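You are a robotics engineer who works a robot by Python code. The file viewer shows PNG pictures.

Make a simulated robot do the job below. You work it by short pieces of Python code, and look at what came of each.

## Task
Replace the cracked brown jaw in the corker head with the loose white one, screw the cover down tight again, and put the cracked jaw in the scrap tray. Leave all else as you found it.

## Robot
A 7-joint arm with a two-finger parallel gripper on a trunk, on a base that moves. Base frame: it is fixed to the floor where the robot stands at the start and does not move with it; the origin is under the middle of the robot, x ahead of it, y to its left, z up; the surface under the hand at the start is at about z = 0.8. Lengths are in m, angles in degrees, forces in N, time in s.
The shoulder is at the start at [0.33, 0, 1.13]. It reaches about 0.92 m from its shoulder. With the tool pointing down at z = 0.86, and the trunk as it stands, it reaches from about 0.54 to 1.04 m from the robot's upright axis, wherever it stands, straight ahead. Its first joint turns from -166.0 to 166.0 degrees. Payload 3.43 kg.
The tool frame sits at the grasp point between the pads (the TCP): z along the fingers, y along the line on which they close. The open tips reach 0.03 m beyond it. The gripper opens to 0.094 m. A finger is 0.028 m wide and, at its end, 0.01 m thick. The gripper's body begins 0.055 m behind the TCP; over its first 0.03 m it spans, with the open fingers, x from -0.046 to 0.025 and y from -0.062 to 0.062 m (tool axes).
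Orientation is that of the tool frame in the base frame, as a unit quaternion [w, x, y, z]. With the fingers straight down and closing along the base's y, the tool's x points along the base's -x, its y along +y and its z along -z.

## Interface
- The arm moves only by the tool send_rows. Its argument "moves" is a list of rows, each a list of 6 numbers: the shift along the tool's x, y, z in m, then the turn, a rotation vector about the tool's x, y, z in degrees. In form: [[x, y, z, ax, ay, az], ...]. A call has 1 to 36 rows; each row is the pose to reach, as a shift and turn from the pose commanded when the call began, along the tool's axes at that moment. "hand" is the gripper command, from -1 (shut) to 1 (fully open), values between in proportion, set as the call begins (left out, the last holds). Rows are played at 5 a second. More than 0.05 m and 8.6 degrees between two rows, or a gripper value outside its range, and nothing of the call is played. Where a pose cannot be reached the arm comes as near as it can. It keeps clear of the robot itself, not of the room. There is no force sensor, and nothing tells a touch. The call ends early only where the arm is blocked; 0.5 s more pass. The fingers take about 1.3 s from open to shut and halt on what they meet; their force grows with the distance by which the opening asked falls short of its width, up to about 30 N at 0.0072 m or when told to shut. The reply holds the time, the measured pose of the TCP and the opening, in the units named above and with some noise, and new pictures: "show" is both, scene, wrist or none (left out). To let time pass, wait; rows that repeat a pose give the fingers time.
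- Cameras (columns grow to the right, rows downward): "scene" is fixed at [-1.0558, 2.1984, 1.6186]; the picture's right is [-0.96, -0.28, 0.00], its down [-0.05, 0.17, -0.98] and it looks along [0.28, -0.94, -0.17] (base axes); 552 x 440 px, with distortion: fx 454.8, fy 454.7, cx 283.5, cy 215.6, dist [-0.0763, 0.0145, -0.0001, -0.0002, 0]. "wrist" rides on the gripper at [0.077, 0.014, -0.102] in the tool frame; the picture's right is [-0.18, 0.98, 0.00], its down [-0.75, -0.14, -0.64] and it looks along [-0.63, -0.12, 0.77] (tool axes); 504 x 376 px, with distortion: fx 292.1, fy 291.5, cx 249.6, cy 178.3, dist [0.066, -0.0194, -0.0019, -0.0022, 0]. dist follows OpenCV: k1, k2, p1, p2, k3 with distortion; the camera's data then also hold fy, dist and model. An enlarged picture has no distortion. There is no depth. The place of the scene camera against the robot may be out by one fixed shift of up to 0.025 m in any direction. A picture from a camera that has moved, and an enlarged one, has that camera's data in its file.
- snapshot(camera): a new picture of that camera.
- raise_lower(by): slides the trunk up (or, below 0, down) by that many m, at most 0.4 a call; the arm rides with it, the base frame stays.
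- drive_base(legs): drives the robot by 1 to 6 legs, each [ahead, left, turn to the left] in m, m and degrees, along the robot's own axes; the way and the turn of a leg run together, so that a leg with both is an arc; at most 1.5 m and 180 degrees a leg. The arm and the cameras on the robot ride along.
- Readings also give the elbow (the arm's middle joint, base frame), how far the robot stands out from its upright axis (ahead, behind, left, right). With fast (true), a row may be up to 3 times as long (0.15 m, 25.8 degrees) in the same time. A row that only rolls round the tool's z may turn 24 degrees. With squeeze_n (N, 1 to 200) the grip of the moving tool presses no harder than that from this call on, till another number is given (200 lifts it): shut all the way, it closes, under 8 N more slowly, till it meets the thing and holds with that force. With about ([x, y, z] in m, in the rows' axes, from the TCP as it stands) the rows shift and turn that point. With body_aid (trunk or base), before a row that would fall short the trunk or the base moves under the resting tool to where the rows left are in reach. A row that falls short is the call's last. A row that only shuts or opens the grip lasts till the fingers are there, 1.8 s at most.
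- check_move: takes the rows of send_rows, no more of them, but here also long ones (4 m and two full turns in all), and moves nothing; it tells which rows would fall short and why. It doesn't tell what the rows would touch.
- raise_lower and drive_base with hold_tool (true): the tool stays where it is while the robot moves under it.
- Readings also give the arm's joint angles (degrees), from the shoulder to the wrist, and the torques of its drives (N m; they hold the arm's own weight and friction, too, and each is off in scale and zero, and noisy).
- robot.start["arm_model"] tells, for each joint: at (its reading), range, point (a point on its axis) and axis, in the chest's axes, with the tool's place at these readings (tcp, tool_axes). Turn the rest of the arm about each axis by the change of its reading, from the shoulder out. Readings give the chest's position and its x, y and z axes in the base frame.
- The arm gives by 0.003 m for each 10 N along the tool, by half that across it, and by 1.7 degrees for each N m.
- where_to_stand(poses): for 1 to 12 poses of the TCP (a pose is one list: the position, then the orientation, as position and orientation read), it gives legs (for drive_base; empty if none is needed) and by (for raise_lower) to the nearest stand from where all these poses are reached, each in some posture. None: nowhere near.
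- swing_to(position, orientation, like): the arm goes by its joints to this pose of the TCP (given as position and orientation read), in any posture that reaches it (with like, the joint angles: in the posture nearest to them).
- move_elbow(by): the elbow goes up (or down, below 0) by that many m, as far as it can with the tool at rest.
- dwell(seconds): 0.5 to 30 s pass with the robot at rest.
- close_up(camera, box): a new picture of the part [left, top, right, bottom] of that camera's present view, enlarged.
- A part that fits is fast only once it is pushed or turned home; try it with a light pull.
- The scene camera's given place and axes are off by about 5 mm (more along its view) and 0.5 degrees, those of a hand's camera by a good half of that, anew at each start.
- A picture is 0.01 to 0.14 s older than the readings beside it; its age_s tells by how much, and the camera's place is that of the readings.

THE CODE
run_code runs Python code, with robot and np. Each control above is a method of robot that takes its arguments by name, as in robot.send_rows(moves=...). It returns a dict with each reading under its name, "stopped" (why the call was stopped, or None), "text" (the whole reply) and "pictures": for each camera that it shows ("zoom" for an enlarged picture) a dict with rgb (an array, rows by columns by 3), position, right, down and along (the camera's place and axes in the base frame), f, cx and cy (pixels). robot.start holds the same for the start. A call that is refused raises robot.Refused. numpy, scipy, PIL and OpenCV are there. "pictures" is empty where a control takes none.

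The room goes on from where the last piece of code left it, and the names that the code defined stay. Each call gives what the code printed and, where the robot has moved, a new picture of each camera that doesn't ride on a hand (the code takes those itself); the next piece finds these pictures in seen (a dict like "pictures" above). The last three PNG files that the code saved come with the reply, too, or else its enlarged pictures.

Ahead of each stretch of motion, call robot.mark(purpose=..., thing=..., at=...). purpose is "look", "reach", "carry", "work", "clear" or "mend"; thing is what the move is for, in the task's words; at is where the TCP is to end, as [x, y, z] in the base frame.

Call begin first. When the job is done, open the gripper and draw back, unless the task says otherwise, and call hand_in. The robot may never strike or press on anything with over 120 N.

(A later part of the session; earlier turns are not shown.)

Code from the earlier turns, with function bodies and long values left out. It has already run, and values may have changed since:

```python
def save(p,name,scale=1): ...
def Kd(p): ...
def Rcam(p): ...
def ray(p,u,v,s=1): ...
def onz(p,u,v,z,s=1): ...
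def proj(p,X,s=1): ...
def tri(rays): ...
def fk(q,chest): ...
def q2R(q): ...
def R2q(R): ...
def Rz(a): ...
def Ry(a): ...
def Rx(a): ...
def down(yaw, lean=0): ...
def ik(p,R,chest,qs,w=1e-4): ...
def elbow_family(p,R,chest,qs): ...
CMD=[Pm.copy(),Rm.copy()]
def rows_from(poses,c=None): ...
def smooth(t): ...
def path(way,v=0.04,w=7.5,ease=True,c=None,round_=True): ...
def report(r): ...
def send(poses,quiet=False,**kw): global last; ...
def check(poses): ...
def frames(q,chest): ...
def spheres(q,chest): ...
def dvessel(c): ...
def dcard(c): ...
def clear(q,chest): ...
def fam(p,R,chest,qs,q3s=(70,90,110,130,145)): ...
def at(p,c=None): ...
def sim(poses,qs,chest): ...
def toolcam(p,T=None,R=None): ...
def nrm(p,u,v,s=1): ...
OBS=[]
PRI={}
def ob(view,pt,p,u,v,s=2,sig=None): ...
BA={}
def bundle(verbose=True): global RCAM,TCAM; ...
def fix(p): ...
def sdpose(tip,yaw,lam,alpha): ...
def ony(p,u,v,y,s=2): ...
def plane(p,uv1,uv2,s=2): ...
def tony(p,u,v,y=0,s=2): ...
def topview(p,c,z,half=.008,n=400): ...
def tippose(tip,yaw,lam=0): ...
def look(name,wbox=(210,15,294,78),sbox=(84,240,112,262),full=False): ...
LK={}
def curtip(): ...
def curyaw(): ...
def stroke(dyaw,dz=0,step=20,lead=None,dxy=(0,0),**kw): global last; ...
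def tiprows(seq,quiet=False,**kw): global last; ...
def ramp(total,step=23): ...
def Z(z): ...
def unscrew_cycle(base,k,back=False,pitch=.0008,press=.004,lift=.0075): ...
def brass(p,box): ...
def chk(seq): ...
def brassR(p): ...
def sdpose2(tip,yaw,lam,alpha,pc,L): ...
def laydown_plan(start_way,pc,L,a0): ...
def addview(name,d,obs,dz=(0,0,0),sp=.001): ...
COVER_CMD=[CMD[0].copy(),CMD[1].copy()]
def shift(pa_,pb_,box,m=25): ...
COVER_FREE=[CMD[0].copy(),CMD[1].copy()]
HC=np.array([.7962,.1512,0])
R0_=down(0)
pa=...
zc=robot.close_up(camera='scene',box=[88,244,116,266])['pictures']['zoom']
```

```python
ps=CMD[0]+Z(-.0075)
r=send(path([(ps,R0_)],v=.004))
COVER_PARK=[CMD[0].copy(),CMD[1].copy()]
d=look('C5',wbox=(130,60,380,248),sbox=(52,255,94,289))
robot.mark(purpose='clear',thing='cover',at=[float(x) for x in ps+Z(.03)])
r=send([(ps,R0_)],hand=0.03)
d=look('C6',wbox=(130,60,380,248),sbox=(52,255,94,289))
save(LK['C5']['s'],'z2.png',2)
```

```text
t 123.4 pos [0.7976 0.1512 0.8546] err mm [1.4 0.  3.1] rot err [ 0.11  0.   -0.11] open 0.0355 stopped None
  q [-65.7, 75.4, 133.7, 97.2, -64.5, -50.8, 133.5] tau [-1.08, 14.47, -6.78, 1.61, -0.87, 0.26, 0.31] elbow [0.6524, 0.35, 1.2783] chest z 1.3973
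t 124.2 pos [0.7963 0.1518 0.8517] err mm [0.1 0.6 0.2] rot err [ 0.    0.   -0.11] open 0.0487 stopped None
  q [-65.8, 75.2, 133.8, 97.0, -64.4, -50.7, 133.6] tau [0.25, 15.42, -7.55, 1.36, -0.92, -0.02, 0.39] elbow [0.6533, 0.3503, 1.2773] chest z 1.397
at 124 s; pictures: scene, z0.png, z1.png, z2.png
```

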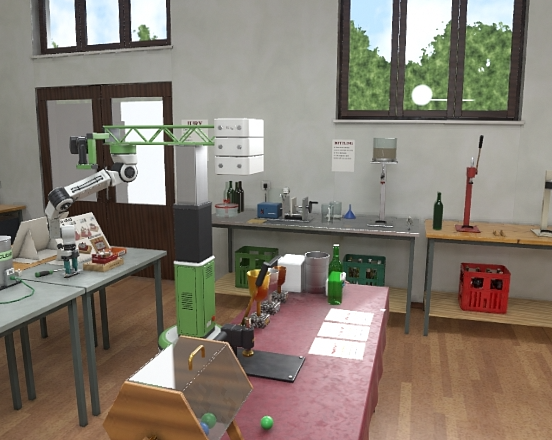

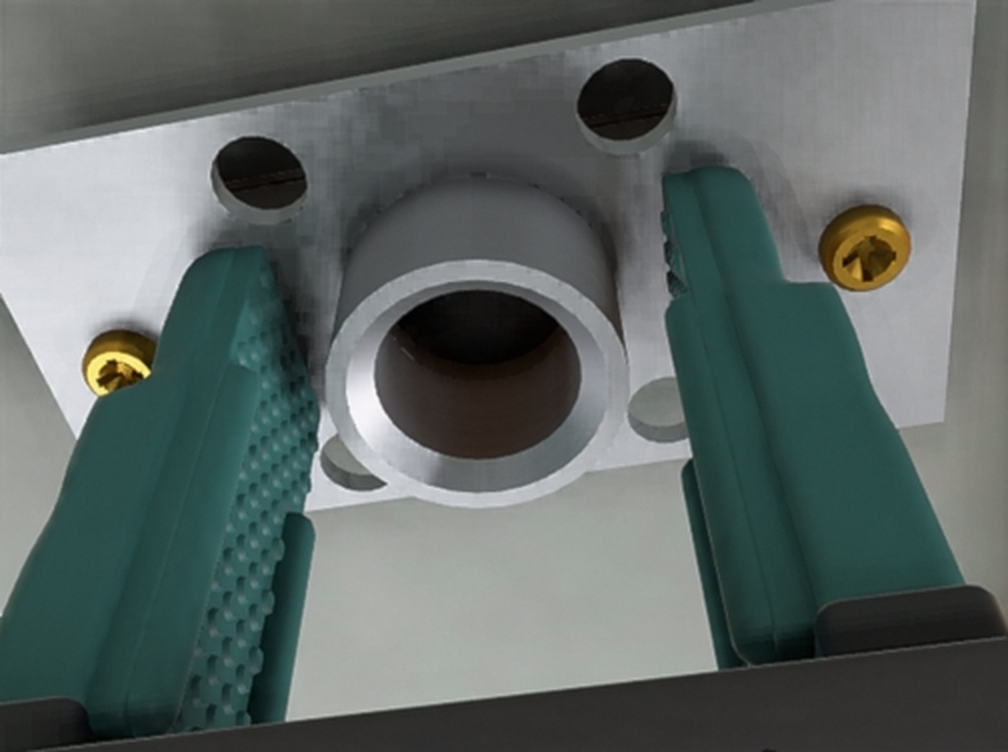

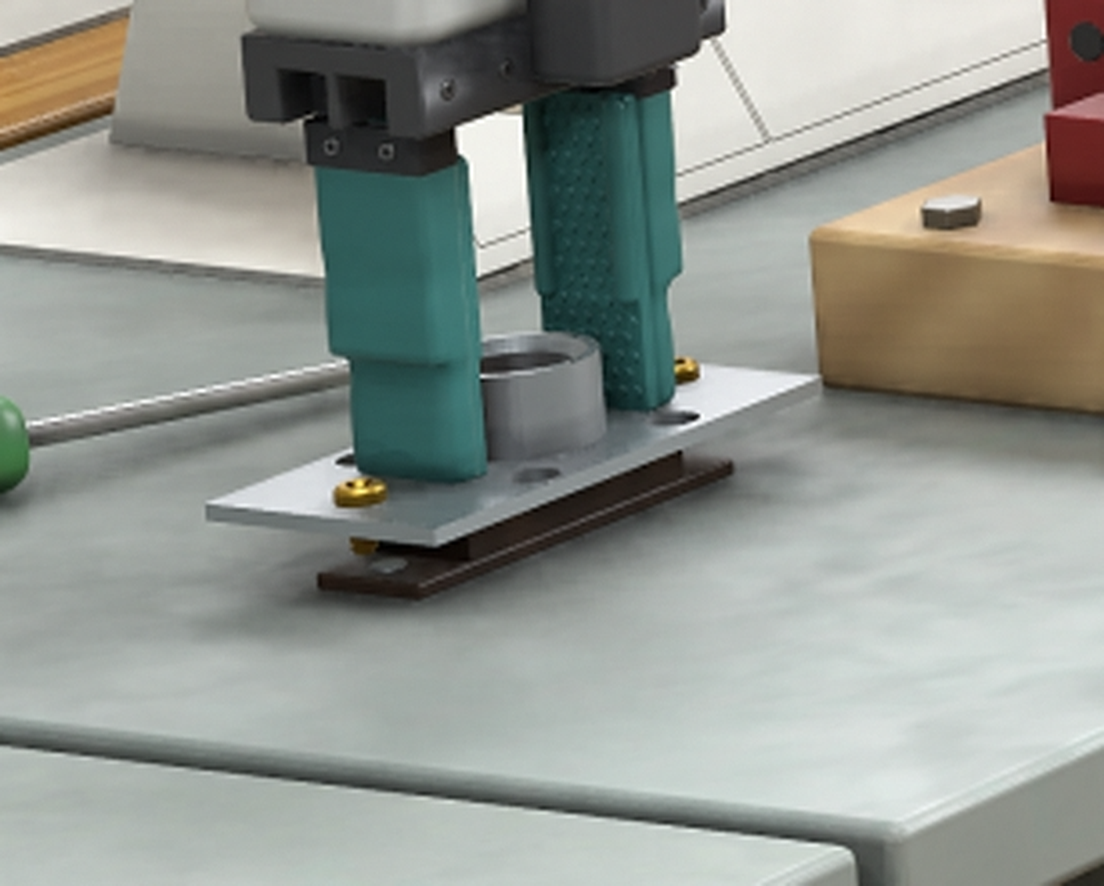

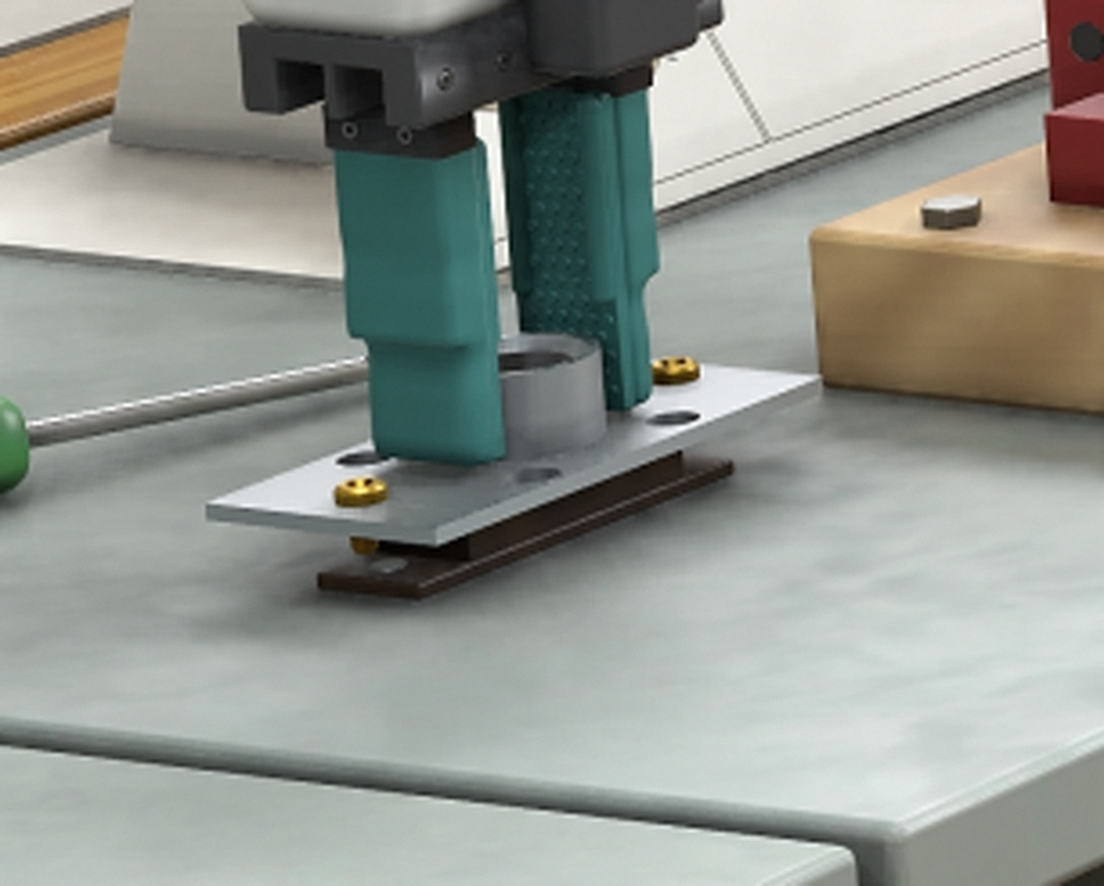

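```python
PB=np.array([.7027,-.0365,.9017])
robot.mark(purpose='reach',thing='cracked brown jaw',at=[.7027,-.0365,.919])
pa=path([(ps+Z(.035),R0_),(np.array([.765,.09,.945]),R0_),(np.array([.712,-.018,.958]),R0_),(np.r_[PB[:2],.945],R0_)],v=.04)
print(np.array([p for p,R in pa]))
r=send(pa)
d=look('B0',wbox=(170,20,380,177),sbox=(88,244,116,266),full=True)
```

```text
[[ 0.7962  0.1512  0.8712]
 [ 0.794   0.1469  0.9016]
 [ 0.7786  0.1168  0.9322]
 [ 0.761   0.082   0.9469]
 [ 0.7431  0.0454  0.9533]
 [ 0.7243  0.007   0.9571]
 [ 0.7096 -0.0227  0.9567]
 [ 0.7027 -0.0365  0.945 ]]
t 126.2 pos [ 0.7042 -0.0373  0.9461] err mm [ 1.5 -0.8  1.1] rot err [ 0.11  0.   -0.11] open 0.0487 stopped None
  q [-49.7, 69.4, 125.0, 125.9, -51.9, -76.9, 92.7] tau [-0.44, 11.83, -7.4, 3.56, -0.92, -0.03, 0.32] elbow [0.7266, 0.2793, 1.2505] chest z 1.4
at 126 s; pictures: scene, z2.png, z0.png, z1.png
```

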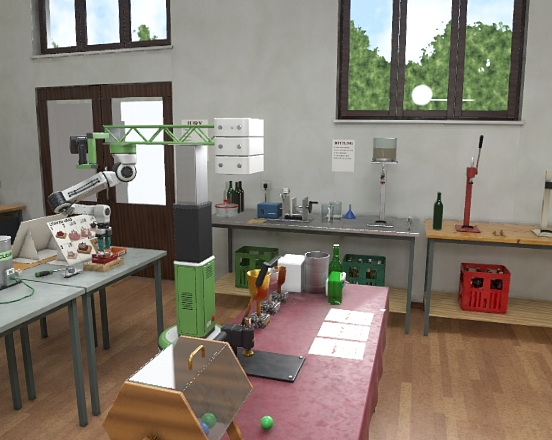

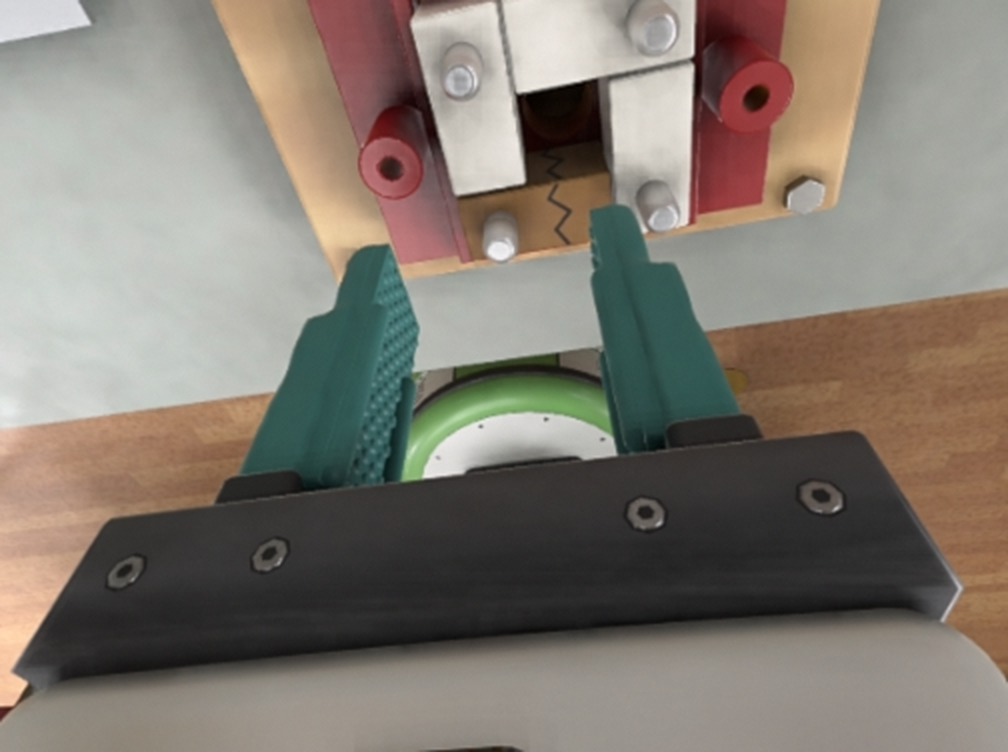

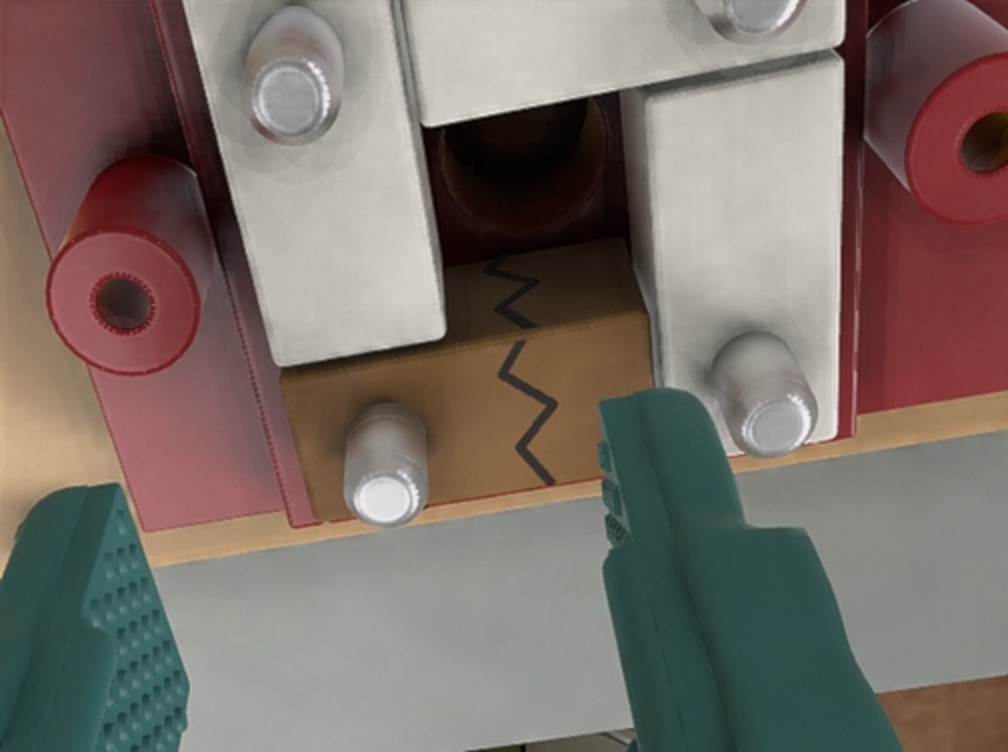

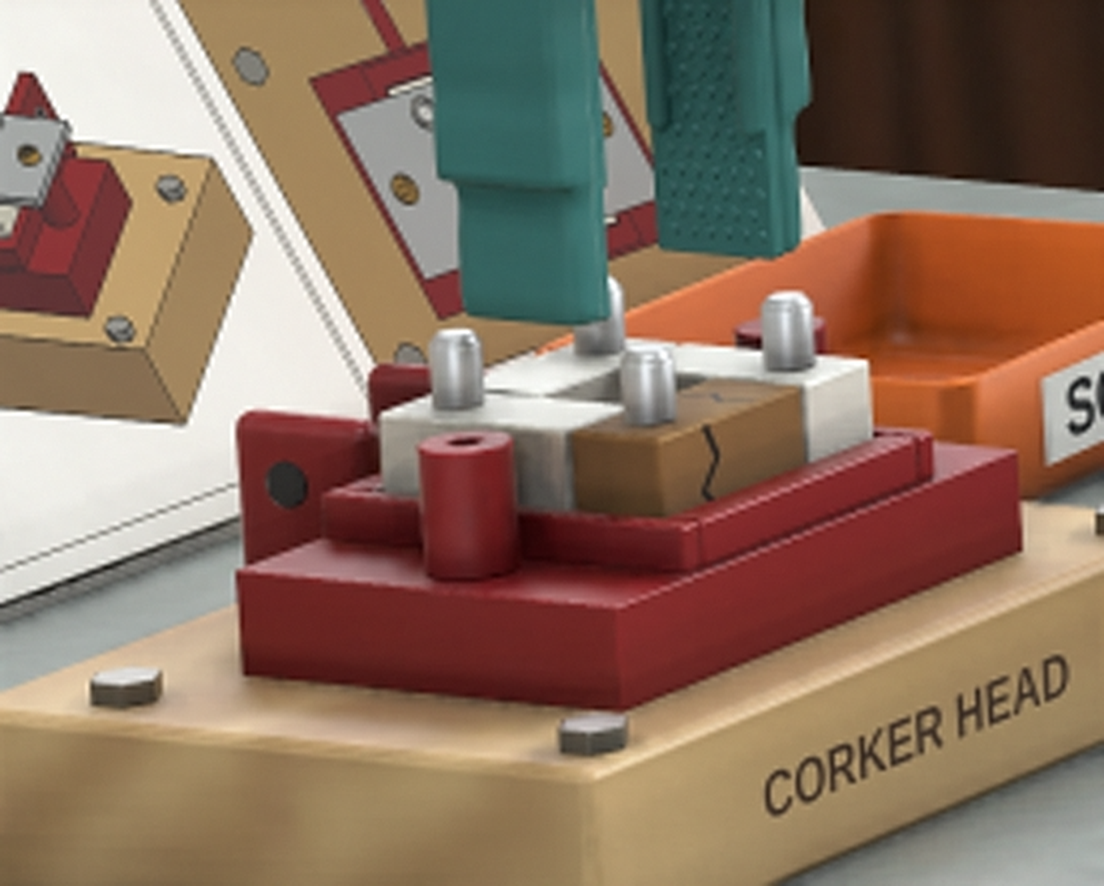

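```python
addview('B0',d,dict(pinB=('w',387,498),pinBL=('w',291,97),pinFR=('w',779,424),postL=('w',123,302),postR=('f',756,96),boltFR=('f',805,195),pinBR=('f',657,36),
  bIL=('w',280,369),bOL=('w',317,521),frOR=('w',837,439)),dz=[.0009,-.0005,.0005])
for pt,(u,v) in dict(pinB=(648,350),pinBL=(456,333),pinFR=(787,295),pinBR=(597,281),postL=(466,440),bOL=(660,436),bIL=(573,432),frOR=(868,360)).items(): ob('S',pt,zc,u,v,2)
OBS[:]=[o for o in OBS if not((o[0],o[1]) in (('R6','pinFR'),('L0','pinBL')))]
PRI['postR']=(np.array([.7265,-.1073,.8878]),np.array([9,9,.0005]))
X=bundle()
for k in ('pinB','pinFR','pinBL','pinBR','postL','postR','bIL','bOL','frOR'): print(k,X[k])
cb=BA['V']['B0']; print('pin in tool',cb[1].T@(X['pinB']-cb[0]),cb[0])
W=at(d['w'],cb); zt=(X['bIL'][2]+X['bOL'][2]+X['frOR'][2])/3; print(zt)
for n,(u,v) in dict(bIL=(280,369),bOL=(317,521),bIR=(647,307),BLl=(277,366),BLr=(446,338),FRib=(646,93),FRob=(843,53),FRof=(837,439),FRside=(664,385),BRfl=(422,127),BRfr=(845,45)).items(): print(n,onz(W,u,v,zt,2))
print('brown bottom', [onz(W,626,238,z,2) for z in (.860,.862,.864,.866)])
```

```text
mount [2.27 1.39 0.53] [0.14 0.2  0.04] scene [ -7.9  -8.4 -27. ] [-0.24  0.36 -0.13]
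  w0 [-0.15 -0.18  0.51] [-0.   -0.02  0.08]
  w1 [ 0.01 -0.78 -0.11] [-0.    0.01 -0.09]
  w2 [ 0.18  0.36 -0.21] [ 0.06 -0.04 -0.01]
  w3 [-0.24 -0.37  0.25] [-0.03  0.03  0.02]
  w5 [0. 0. 0.] [-0. -0.  0.]
  w6 [ 0.69  0.45 -0.21] [ 0.09 -0.09 -0.04]
  w8 [-0.36  0.2  -0.04] [ 0.07  0.09 -0.11]
  C0 [-0.13  0.08 -0.04] [ 0.08 -0.13  0.29]
  R6 [-0.61  0.36 -0.36] [ 0.09  0.08 -0.12]
  L0 [ 0.06  0.04 -0.04] [-0.05  0.01 -0.18]
  B0 [ 0.79  0.4  -0.15] [0.03 0.04 0.11]
[('S', 'boss', [0.1, 3.6]), ('R6', 'boss', [-0.5, 3.0]), ('L0', 'pinFR', [1.6, 3.0])]
pinB [ 0.7033 -0.037   0.9014]
pinFR [ 0.7045 -0.0819  0.9013]
pinBL [ 0.7478 -0.0357  0.9012]
pinBR [ 0.7491 -0.0804  0.9014]
postL [ 0.7262 -0.01    0.8872]
postR [ 0.727  -0.1072  0.8878]
bIL [ 0.7141 -0.0259  0.8857]
bOL [ 0.6932 -0.026   0.8865]
frOR [ 0.693  -0.092   0.8863]
pin in tool [-0.0011  0.0004  0.0439] [ 0.7044 -0.0366  0.9453]
0.8861652528765398
bIL [ 0.7144 -0.0259  0.8862]
bOL [ 0.6931 -0.0259  0.8862]
bIR [ 0.7141 -0.0699  0.8862]
BLl [ 0.7148 -0.0257  0.8862]
BLr [ 0.7146 -0.0462  0.8862]
FRib [ 0.7377 -0.0713  0.8862]
FRob [ 0.7379 -0.0918  0.8862]
FRof [ 0.6928 -0.0921  0.8862]
FRside [ 0.704  -0.0713  0.8862]
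BRfl [ 0.7386 -0.0473  0.8862]
BRfr [ 0.7386 -0.092   0.8862]
brown bottom [array([ 0.7127, -0.0707,  0.86  ]), array([ 0.7134, -0.0705,  0.862 ]), array([ 0.7142, -0.0703,  0.864 ]), array([ 0.7149, -0.0701,  0.866 ])]
at 126 s; pictures: none, as the robot has not moved
```

```python
pb_=CMD[0]+[-.0011,-.0004,-.0273]
r=send(path([(pb_+Z(.012),R0_),(pb_,R0_)],v=.009),hand=-0.55)
r=send([(pb_,R0_)],hand=-1)
d=look('B1',wbox=(170,60,380,217),sbox=(88,244,116,266))
BROWN_CMD=[CMD[0].copy(),CMD[1].copy()]
robot.mark(purpose='carry',thing='cracked brown jaw',at=[.868,.205,.855])
r=send(path([(pb_+Z(.008),R0_)],v=.003))
d=look('B2',wbox=(170,60,380,217),sbox=(88,244,116,266))
save(LK['B1']['w'],'z2.png',2)
```

```text
t 127.4 pos [ 0.703  -0.0367  0.917 ] err mm [ 1.4  0.2 -0.7] rot err [ 0.11  0.   -0.11] open 0.0216 stopped None
  q [-49.5, 67.4, 127.8, 122.5, -49.2, -74.4, 93.4] tau [-0.04, 10.84, -6.81, 4.22, -0.97, -0.04, 0.27] elbow [0.7189, 0.2726, 1.2344] chest z 1.4
t 128.2 pos [ 0.7028 -0.0364  0.9177] err mm [1.2 0.5 0. ] rot err [ 0.11  0.   -0.11] open 0.0087 stopped None
  q [-49.5, 67.5, 127.7, 122.6, -49.3, -74.4, 93.4] tau [-0.05, 11.3, -7.13, 3.97, -1.0, -0.08, 0.31] elbow [0.7189, 0.2726, 1.2344] chest z 1.3999
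t 129.3 pos [ 0.7024 -0.0371  0.9256] err mm [ 0.8 -0.2 -0.1] rot err [ 0.11  0.   -0.11] open 0.0087 stopped None
  q [-49.5, 68.0, 127.1, 123.6, -50.0, -75.1, 93.0] tau [0.29, 10.82, -6.91, 3.82, -0.97, -0.07, 0.32] elbow [0.7247, 0.2744, 1.2391] chest z 1.3999
at 129 s; pictures: scene, z0.png, z1.png, z2.png
```

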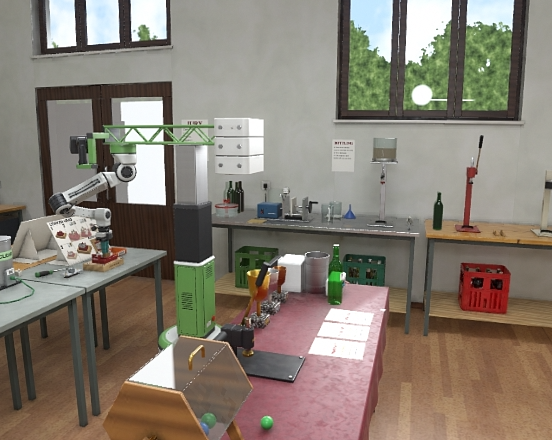

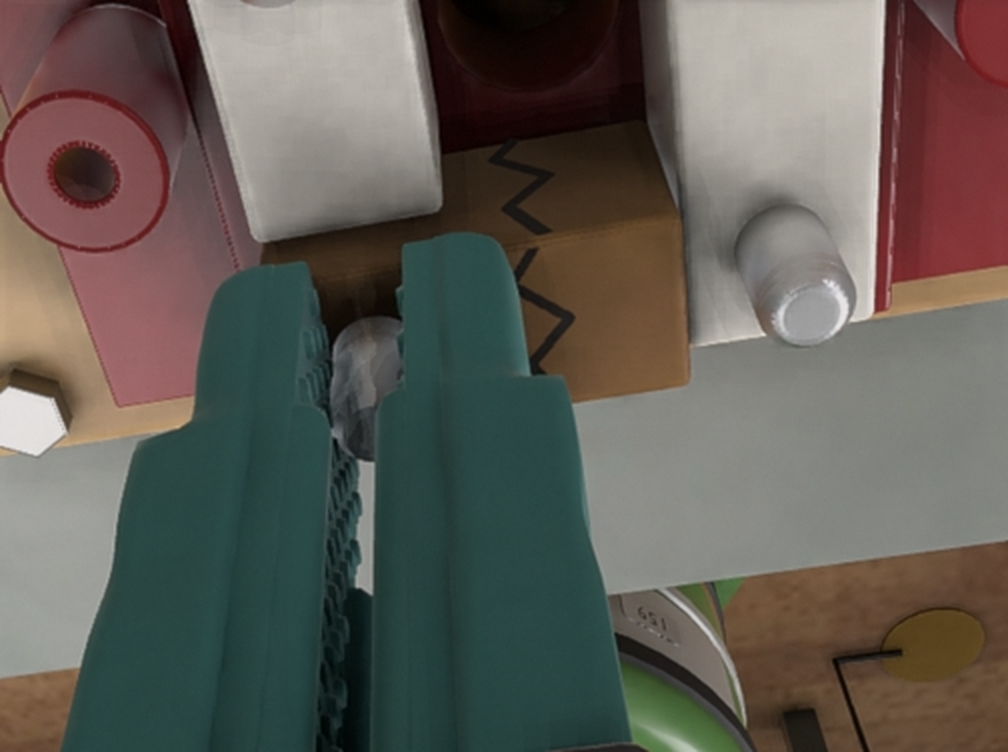

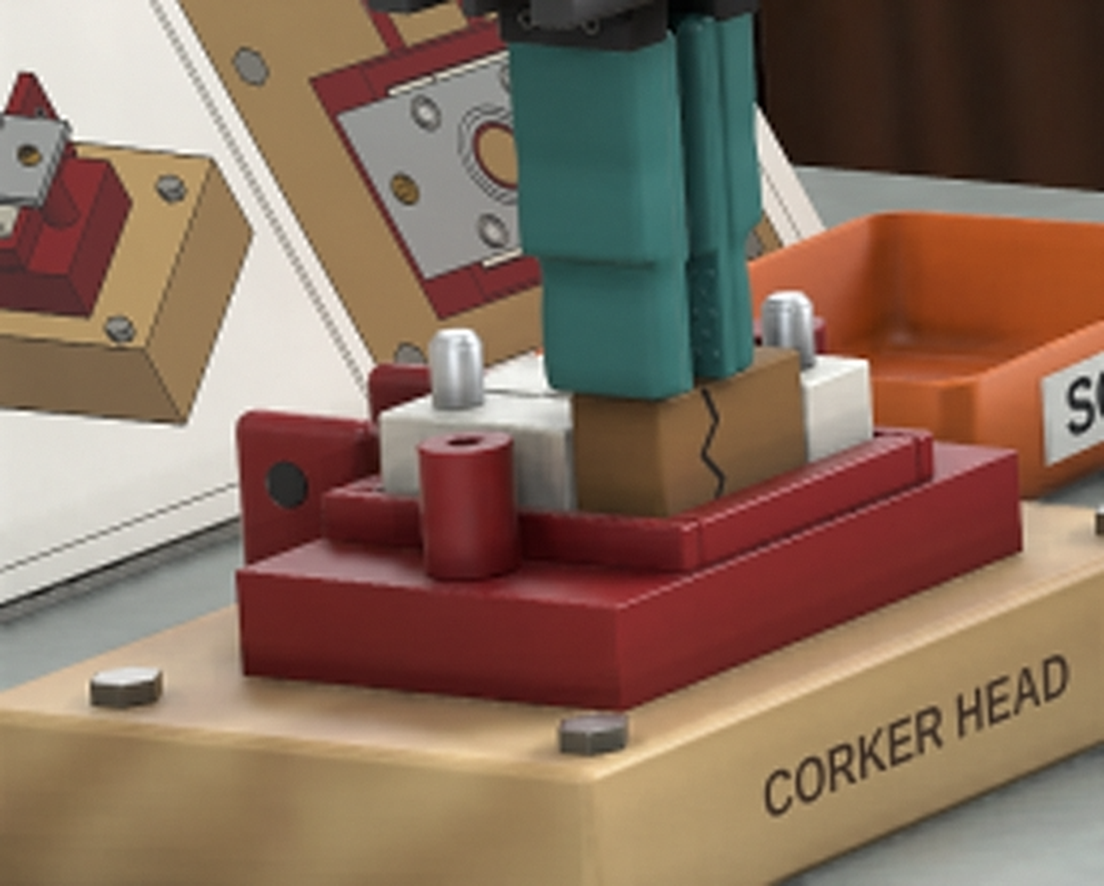

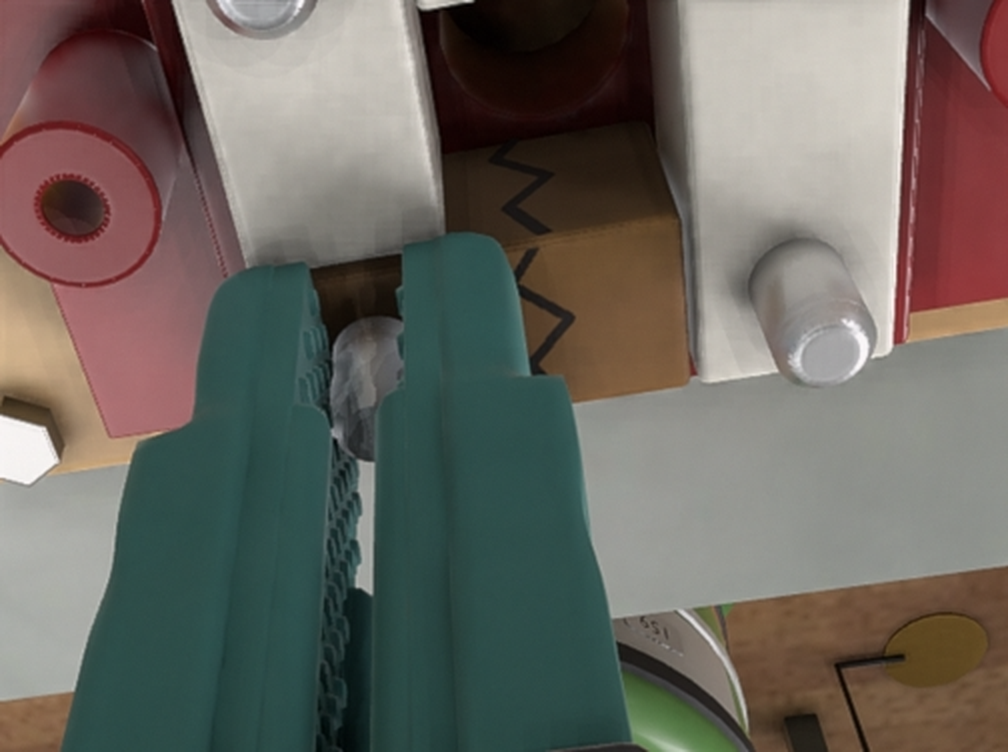

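```python
RB=down(75)
BP=np.array([.855,.252,0])
pa=path([(pb_+Z(.028),R0_),(pb_+Z(.052),R0_),(np.array([.755,.07,.97]),down(25)),(np.array([.835,.215,.925]),down(65)),(BP+Z(.885),RB),(BP+Z(.860),RB)],v=.035)
print(np.array([p for p,R in pa]))
o=sim(pa,np.array(last['joint angles']),np.array(last['chest position']))
r=send(path([(pb_+Z(.02),R0_)],v=.006)+pa[1:]) if False else None
pa=[(pb_+Z(.014),R0_)]+pa
r=send(pa)
d=look('B3',wbox=(170,60,380,217),sbox=(30,258,72,292))
zc2=robot.close_up(camera='scene',box=[88,244,116,266])['pictures']['zoom']; save(zc2,'z2.png',2)
```

```text
[[ 0.7016 -0.0369  0.9391]
 [ 0.7016 -0.0369  0.9675]
 [ 0.7056 -0.0288  0.9698]
 [ 0.7186 -0.0024  0.9699]
 [ 0.7357  0.0322  0.97  ]
 [ 0.7521  0.0645  0.97  ]
 [ 0.7654  0.0895  0.9691]
 [ 0.7786  0.1138  0.9654]
 [ 0.7918  0.1376  0.9593]
 [ 0.8048  0.1608  0.9512]
 [ 0.8174  0.1832  0.9415]
 [ 0.8293  0.2046  0.9307]
 [ 0.8413  0.2266  0.9177]
 [ 0.8531  0.2486  0.8963]
 [ 0.855   0.252   0.8742]
 [ 0.855   0.252   0.86  ]]
min vessel (0.081, 'cam') min card (0.21, 'body') err 0.0 end q [-77.  66. 118.  81. -68. -61.  89.]
t 133.1 pos [0.8565 0.2528 0.8593] err mm [ 1.5  0.8 -0.7] rot err [ 0.27  0.21 -0.11] open 0.0087 stopped None
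  q [-76.8, 66.2, 116.8, 81.0, -67.3, -62.0, 89.2] tau [-0.37, 16.22, -8.39, 1.77, -0.95, 0.08, 0.25] elbow [0.5912, 0.3546, 1.2338] chest z 1.3984
at 133 s; pictures: scene, z0.png, z1.png, z2.png
```

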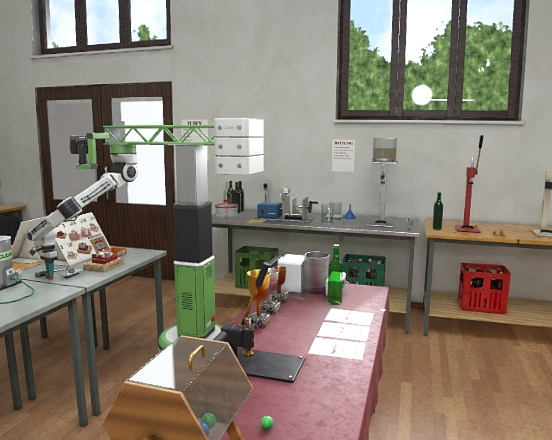

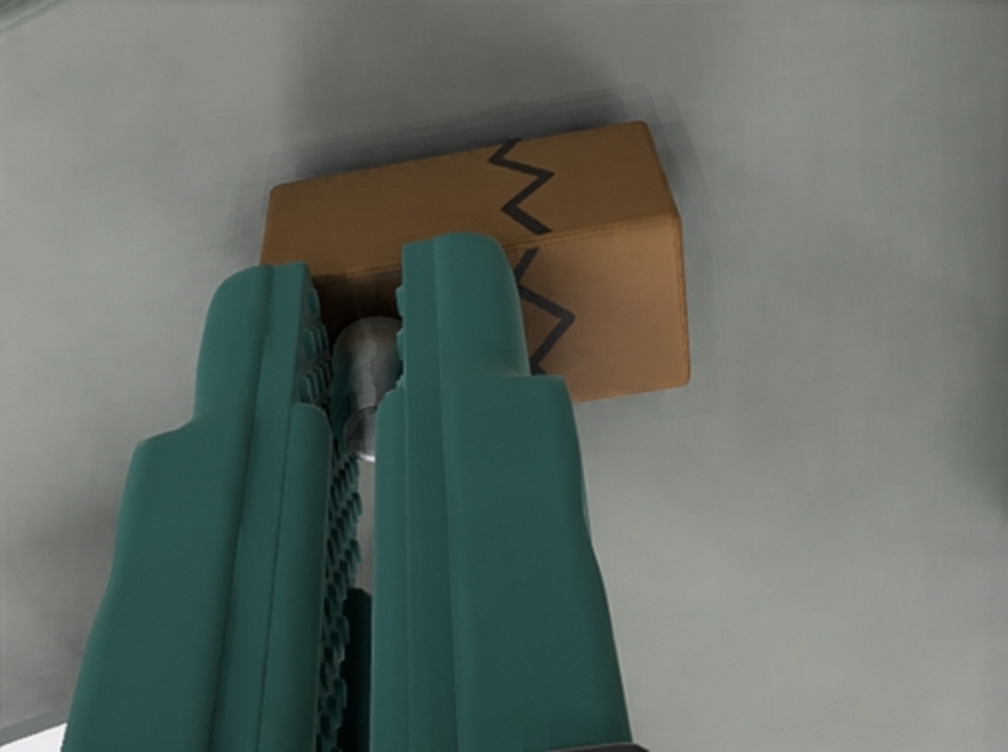

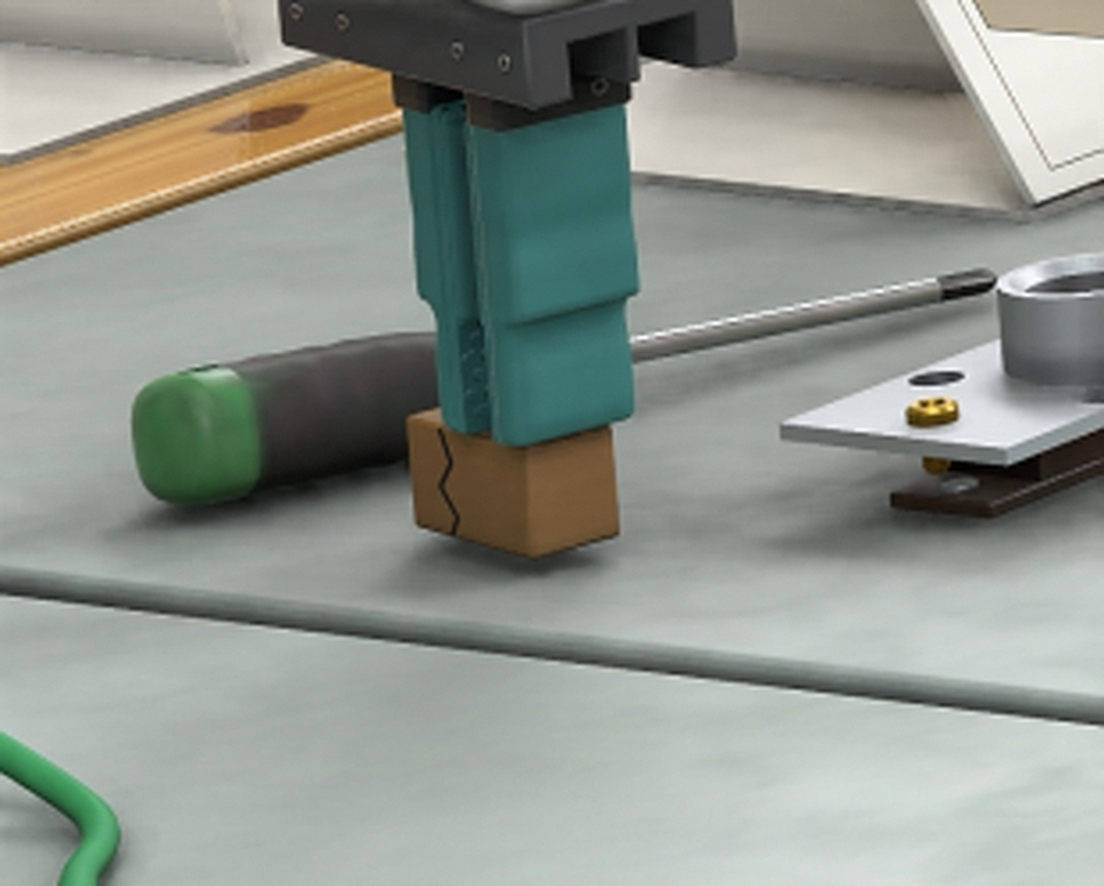

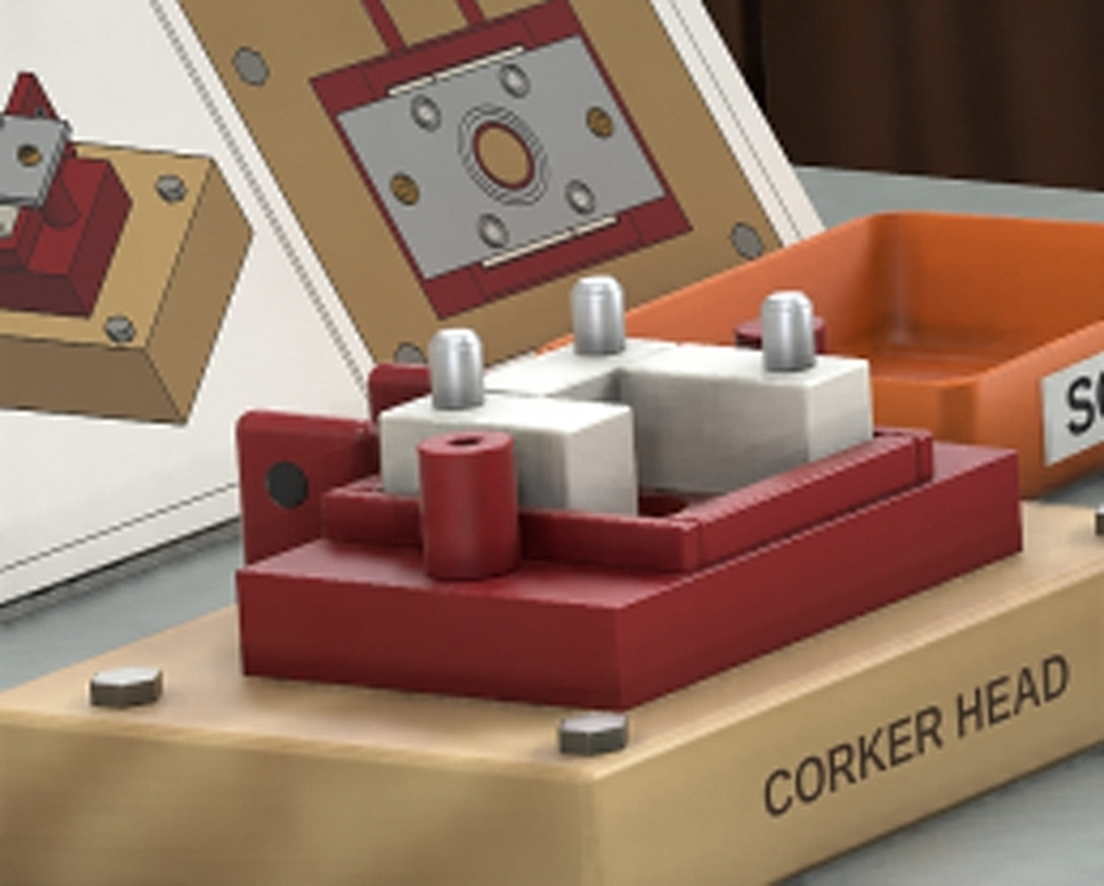

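```python
T=toolcam(d['w'])
def onx(p,u,v,x,s=2):
    o,dd=ray(p,u,v,s); return o+dd*(x-o[0])/dd[0]
top=onz(T,680,214,.0318,2); print(top,onz(T,689,384,.0318,2),onx(T,646,122,top[0]),onx(T,273,186,top[0]))
pe=CMD[0]+Z(-.0035)
r=send([(pe+Z(.0012),RB),(pe,RB)])
BROWN_PARK=[CMD[0].copy(),CMD[1].copy()]
robot.mark(purpose='clear',thing='cracked brown jaw',at=[float(x) for x in pe+Z(.03)])
r=send([(pe,RB)],hand=-0.45)
print(X['jawpin'],X['jawc1'],X['jawc2'])
YW=82.; LW=-20.
RW=down(YW,LW)
def pinpose(pinxy,ztop,R):
    pt=np.r_[pinxy,ztop+.0047]; return (pt-R@np.array([-.005,0,.03]),R)
gw=pinpose(X['jawpin'][:2],.825,RW)[0]; print(gw,gw+RW@[-.014,0,.03])
pa=path([(pe+Z(.03),RB),(np.array([.95,.24,.94]),down(78,-10)),(gw+Z(.075),RW)],v=.04)
q=np.array(last['joint angles']); ch=np.array(last['chest position'])
o=sim(pa,q,ch); print([x[0][0] for x in o]); check(pa)
fam(gw,RW,ch-Z(.055),o[-1][2],(70,90,110,130,145)); fam(gw+Z(.075),RW,ch,o[-1][2],(70,90,110,130,145))
```

```text
[0.0109 0.033  0.0318] [-0.0098  0.0329  0.0318] [0.0109 0.0328 0.0554] [ 0.0109 -0.0111  0.0559]
t 133.7 pos [0.8545 0.2513 0.8573] err mm [-0.5 -0.7  0.8] rot err [ 0.27  0.21 -0.11] open 0.0087 stopped None
  q [-76.6, 65.9, 116.8, 80.6, -67.2, -61.8, 89.3] tau [0.08, 15.64, -8.15, 1.91, -0.89, 0.12, 0.29] elbow [0.5921, 0.354, 1.234] chest z 1.3983
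t 134.7 pos [0.8547 0.2515 0.8574] err mm [-0.3 -0.5  0.9] rot err [ 0.27  0.21 -0.11] open 0.0257 stopped None
  q [-76.6, 65.9, 116.8, 80.5, -67.3, -61.8, 89.4] tau [0.08, 15.46, -8.67, 1.65, -0.87, -0.04, 0.31] elbow [0.5919, 0.357, 1.2315] chest z 1.3983
[1.0857 0.2548 0.8379] [1.0745 0.2653 0.8252] [1.0719 0.2462 0.8238]
[1.0849 0.2493 0.8596] [1.0845 0.2465 0.8266]
min vessel (0.023, 'cam') min card (0.147, 'wrist') err 0.001 end q [-37.  71. 102.  39. -66. -68.  86.]
[(0.081, 'cam'), (0.08, 'cam'), (0.064, 'cam'), (0.043, 'cam'), (0.03, 'cam'), (0.023, 'cam'), (0.023, 'cam'), (0.03, 'cam'), (0.035, 'cam')]
every row is in reach
    [-37.  59.  70.  38. -35. -75.  93.] 0.0 [0.76 0.21 1.17] ((0.035, 'cam'), (0.125, 'wrist'))
    [-36.  66.  90.  35. -54. -70.  89.] 0.0 [0.78 0.21 1.19] ((0.035, 'cam'), (0.125, 'wrist'))
    [-34.  72. 110.  34. -74. -63.  87.] 0.0 [0.79 0.21 1.22] ((0.035, 'cam'), (0.125, 'wrist'))
    [-31.  77. 130.  33. -94. -57.  86.] 0.0 [0.8  0.2  1.23] ((0.035, 'cam'), (0.125, 'wrist'))
    [ -28.   80.  145.   34. -110.  -52.   87.] 0.0 [0.81 0.19 1.25] ((0.035, 'cam'), (0.125, 'wrist'))
    [-39.  60.  70.  43. -35. -79.  93.] 0.0 [0.76 0.22 1.22] ((0.035, 'cam'), (0.147, 'wrist'))
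    [-39.  67.  90.  40. -54. -72.  88.] 0.0 [0.77 0.22 1.26] ((0.035, 'cam'), (0.147, 'wrist'))
    [-36.  74. 110.  38. -74. -65.  85.] 0.0 [0.79 0.22 1.28] ((0.035, 'cam'), (0.147, 'wrist'))
    [-33.  80. 130.  38. -94. -58.  84.] 0.0 [0.8  0.21 1.31] ((0.035, 'cam'), (0.147, 'wrist'))
    [ -29.   83.  145.   38. -110.  -52.   85.] 0.0 [0.81 0.2  1.32] ((0.035, 'cam'), (0.147, 'wrist'))
at 135 s; pictures: scene
```

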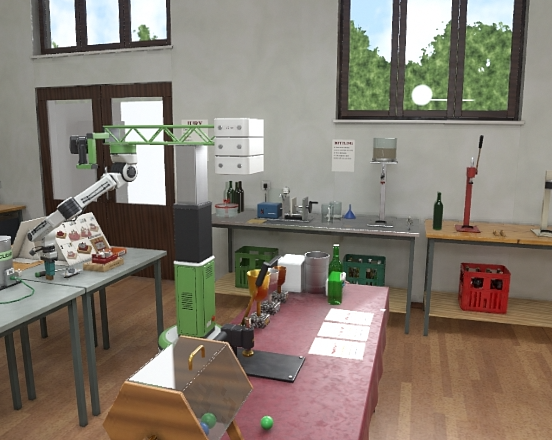

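```python
gw=pinpose(X['jawpin'][:2],.8243,RW)[0]
pa=path([(pe+Z(.03),RB),(np.array([.93,.228,.93]),down(78,-12)),(np.array([1.03,.225,.94]),RW),(gw+Z(.075)+[0,-.004,0],RW)],v=.04)
o=sim(pa,q,ch); print([x[0][0] for x in o])
robot.mark(purpose='reach',thing='white jaw',at=[float(x) for x in gw])
r=send(pa)
print(clear(np.array(r['joint angles']),np.array(r['chest position'])))
d=look('W0',wbox=(170,0,380,157),sbox=(0,215,80,290),full=True)
```

```text
min vessel (0.039, 'cam') min card (0.134, 'body') err 0.001 end q [-37.  71. 101.  39. -64. -69.  86.]
[(0.081, 'cam'), (0.081, 'cam'), (0.07, 'cam'), (0.06, 'cam'), (0.05, 'cam'), (0.047, 'cam'), (0.048, 'cam'), (0.042, 'cam'), (0.039, 'cam')]
t 137.1 pos [1.0865 0.2457 0.9346] err mm [1.6 0.4 0.7] rot err [ 0.08 -0.08 -0.  ] open 0.0257 stopped None
  q [-37.2, 70.3, 99.0, 38.7, -62.6, -69.2, 86.2] tau [-0.82, 22.47, -6.23, -0.08, -0.44, -0.04, 0.32] elbow [0.7815, 0.2184, 1.2728] chest z 1.4008
((0.04, 'cam'), (0.143, 'wrist'))
at 137 s; pictures: scene, z2.png, z0.png, z1.png
```

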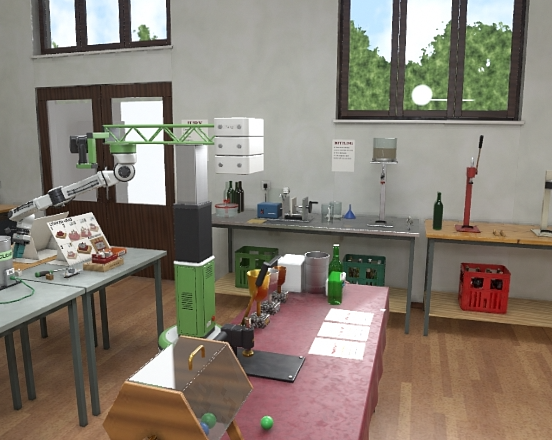

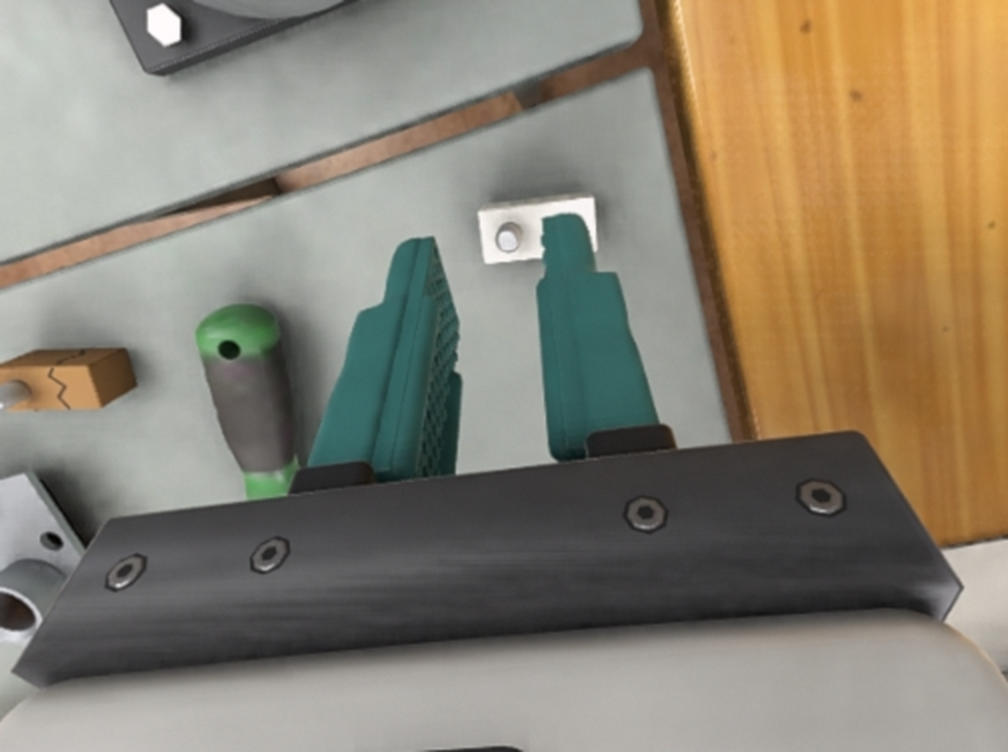

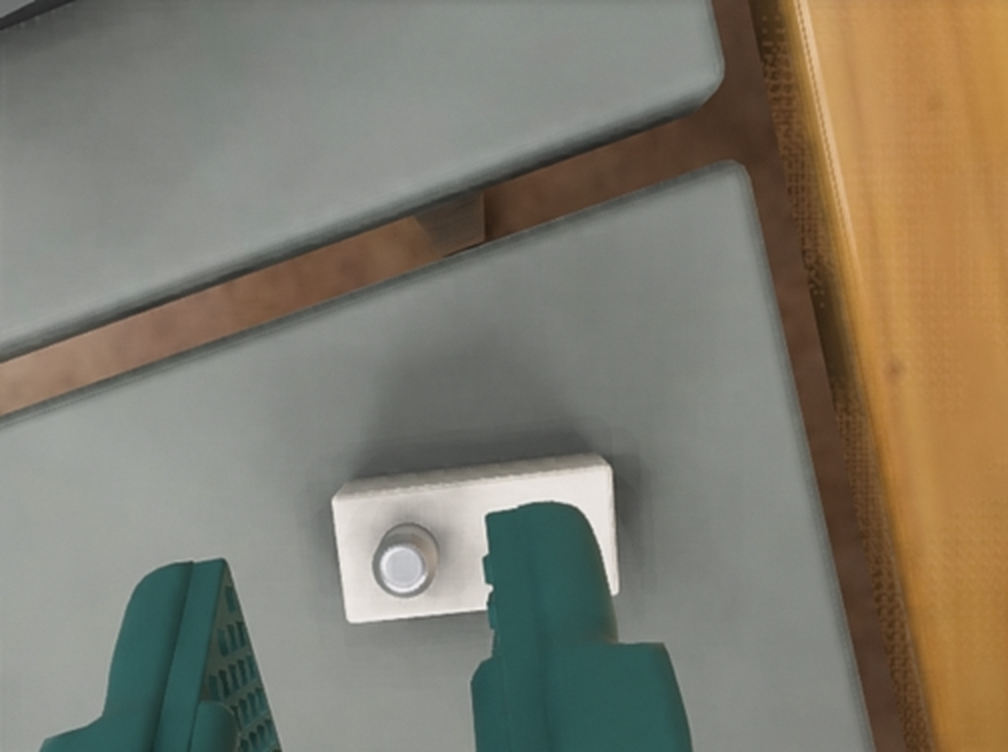

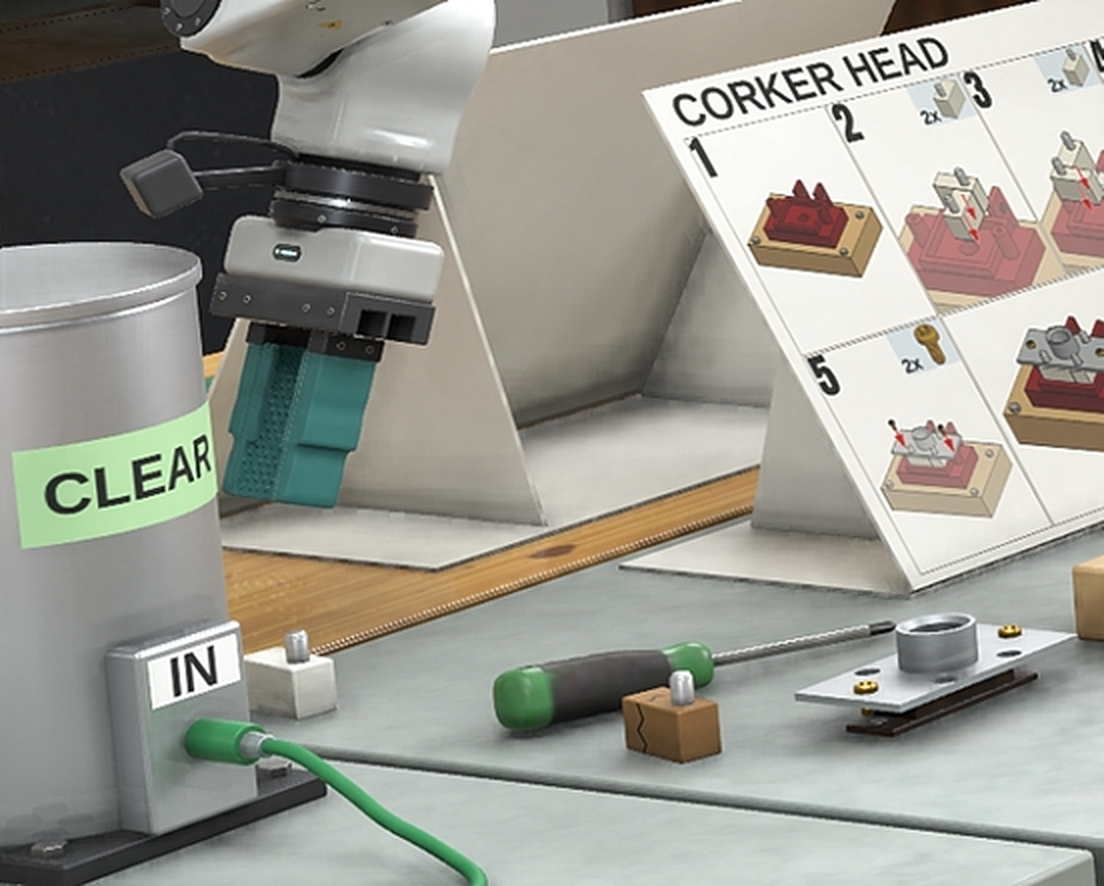

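```python
W=at(d['w'],d['c']); F_=at(d['f'],d['c'])
cs=np.array([onz(W,u,v,.824,2) for u,v in ((333,497),(612,466),(619,594),(347,624))]); print(cs)
ax=(cs[1]-cs[0]+cs[2]-cs[3])/2; hd=np.degrees(np.arctan2(ax[1],ax[0])); print(hd,np.linalg.norm(ax),np.linalg.norm(cs[3]-cs[0]))
pw=onz(W,402,567,.839,2); print(pw)
print('vessel foot',onz(F_,272,20,.808,2),onz(F_,200,0,.808,2),onz(F_,345,3,.808,2),'plate corner',onz(F_,148,68,.808,2))
print('sd hole',onz(F_,229,349,.8303,2),X['sdhole'])
```

```text
[[1.0759 0.2664 0.824 ]
 [1.1197 0.2576 0.824 ]
 [1.1156 0.2377 0.824 ]
 [1.0716 0.2462 0.824 ]]
-11.113871517816621 0.04473682689090133 0.02067294269905579
[1.0846 0.2544 0.839 ]
vessel foot [1.0218 0.3534 0.808 ] [0.9989 0.3671 0.808 ] [1.0503 0.35   0.808 ] plate corner [0.9683 0.3533 0.808 ]
sd hole [0.9583 0.2442 0.8303] [0.9528 0.2494 0.83  ]
at 137 s; pictures: none, as the robot has not moved
```

```python
r=robot.raise_lower(by=-0.055); CMD[0]=CMD[0]+Z(-.055); report(r); last=r
print(clear(np.array(r['joint angles']),np.array(r['chest position'])))
d=look('W1',wbox=(190,60,380,202),sbox=(6,255,42,285))
W=at(d['w'],d['c']); print(proj(W,[pw,*cs],2).round(0))
```

```text
t 138.4 pos [1.0877 0.2462 0.8812] err mm [2.8 0.9 2.3] rot err [ 0.08 -0.08 -0.  ] open 0.0257 stopped None
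  q [-37.2, 71.1, 101.1, 39.0, -64.6, -68.6, 85.7] tau [0.14, 22.35, -6.69, -0.51, -0.52, 0.0, 0.35] elbow [0.78, 0.2207, 1.217] chest z 1.345
((0.038, 'cam'), (0.126, 'wrist'))
[[310. 394.]
 [214. 289.]
 [613. 246.]
 [621. 426.]
 [235. 467.]]
at 138 s; pictures: scene, z0.png, z1.png
```

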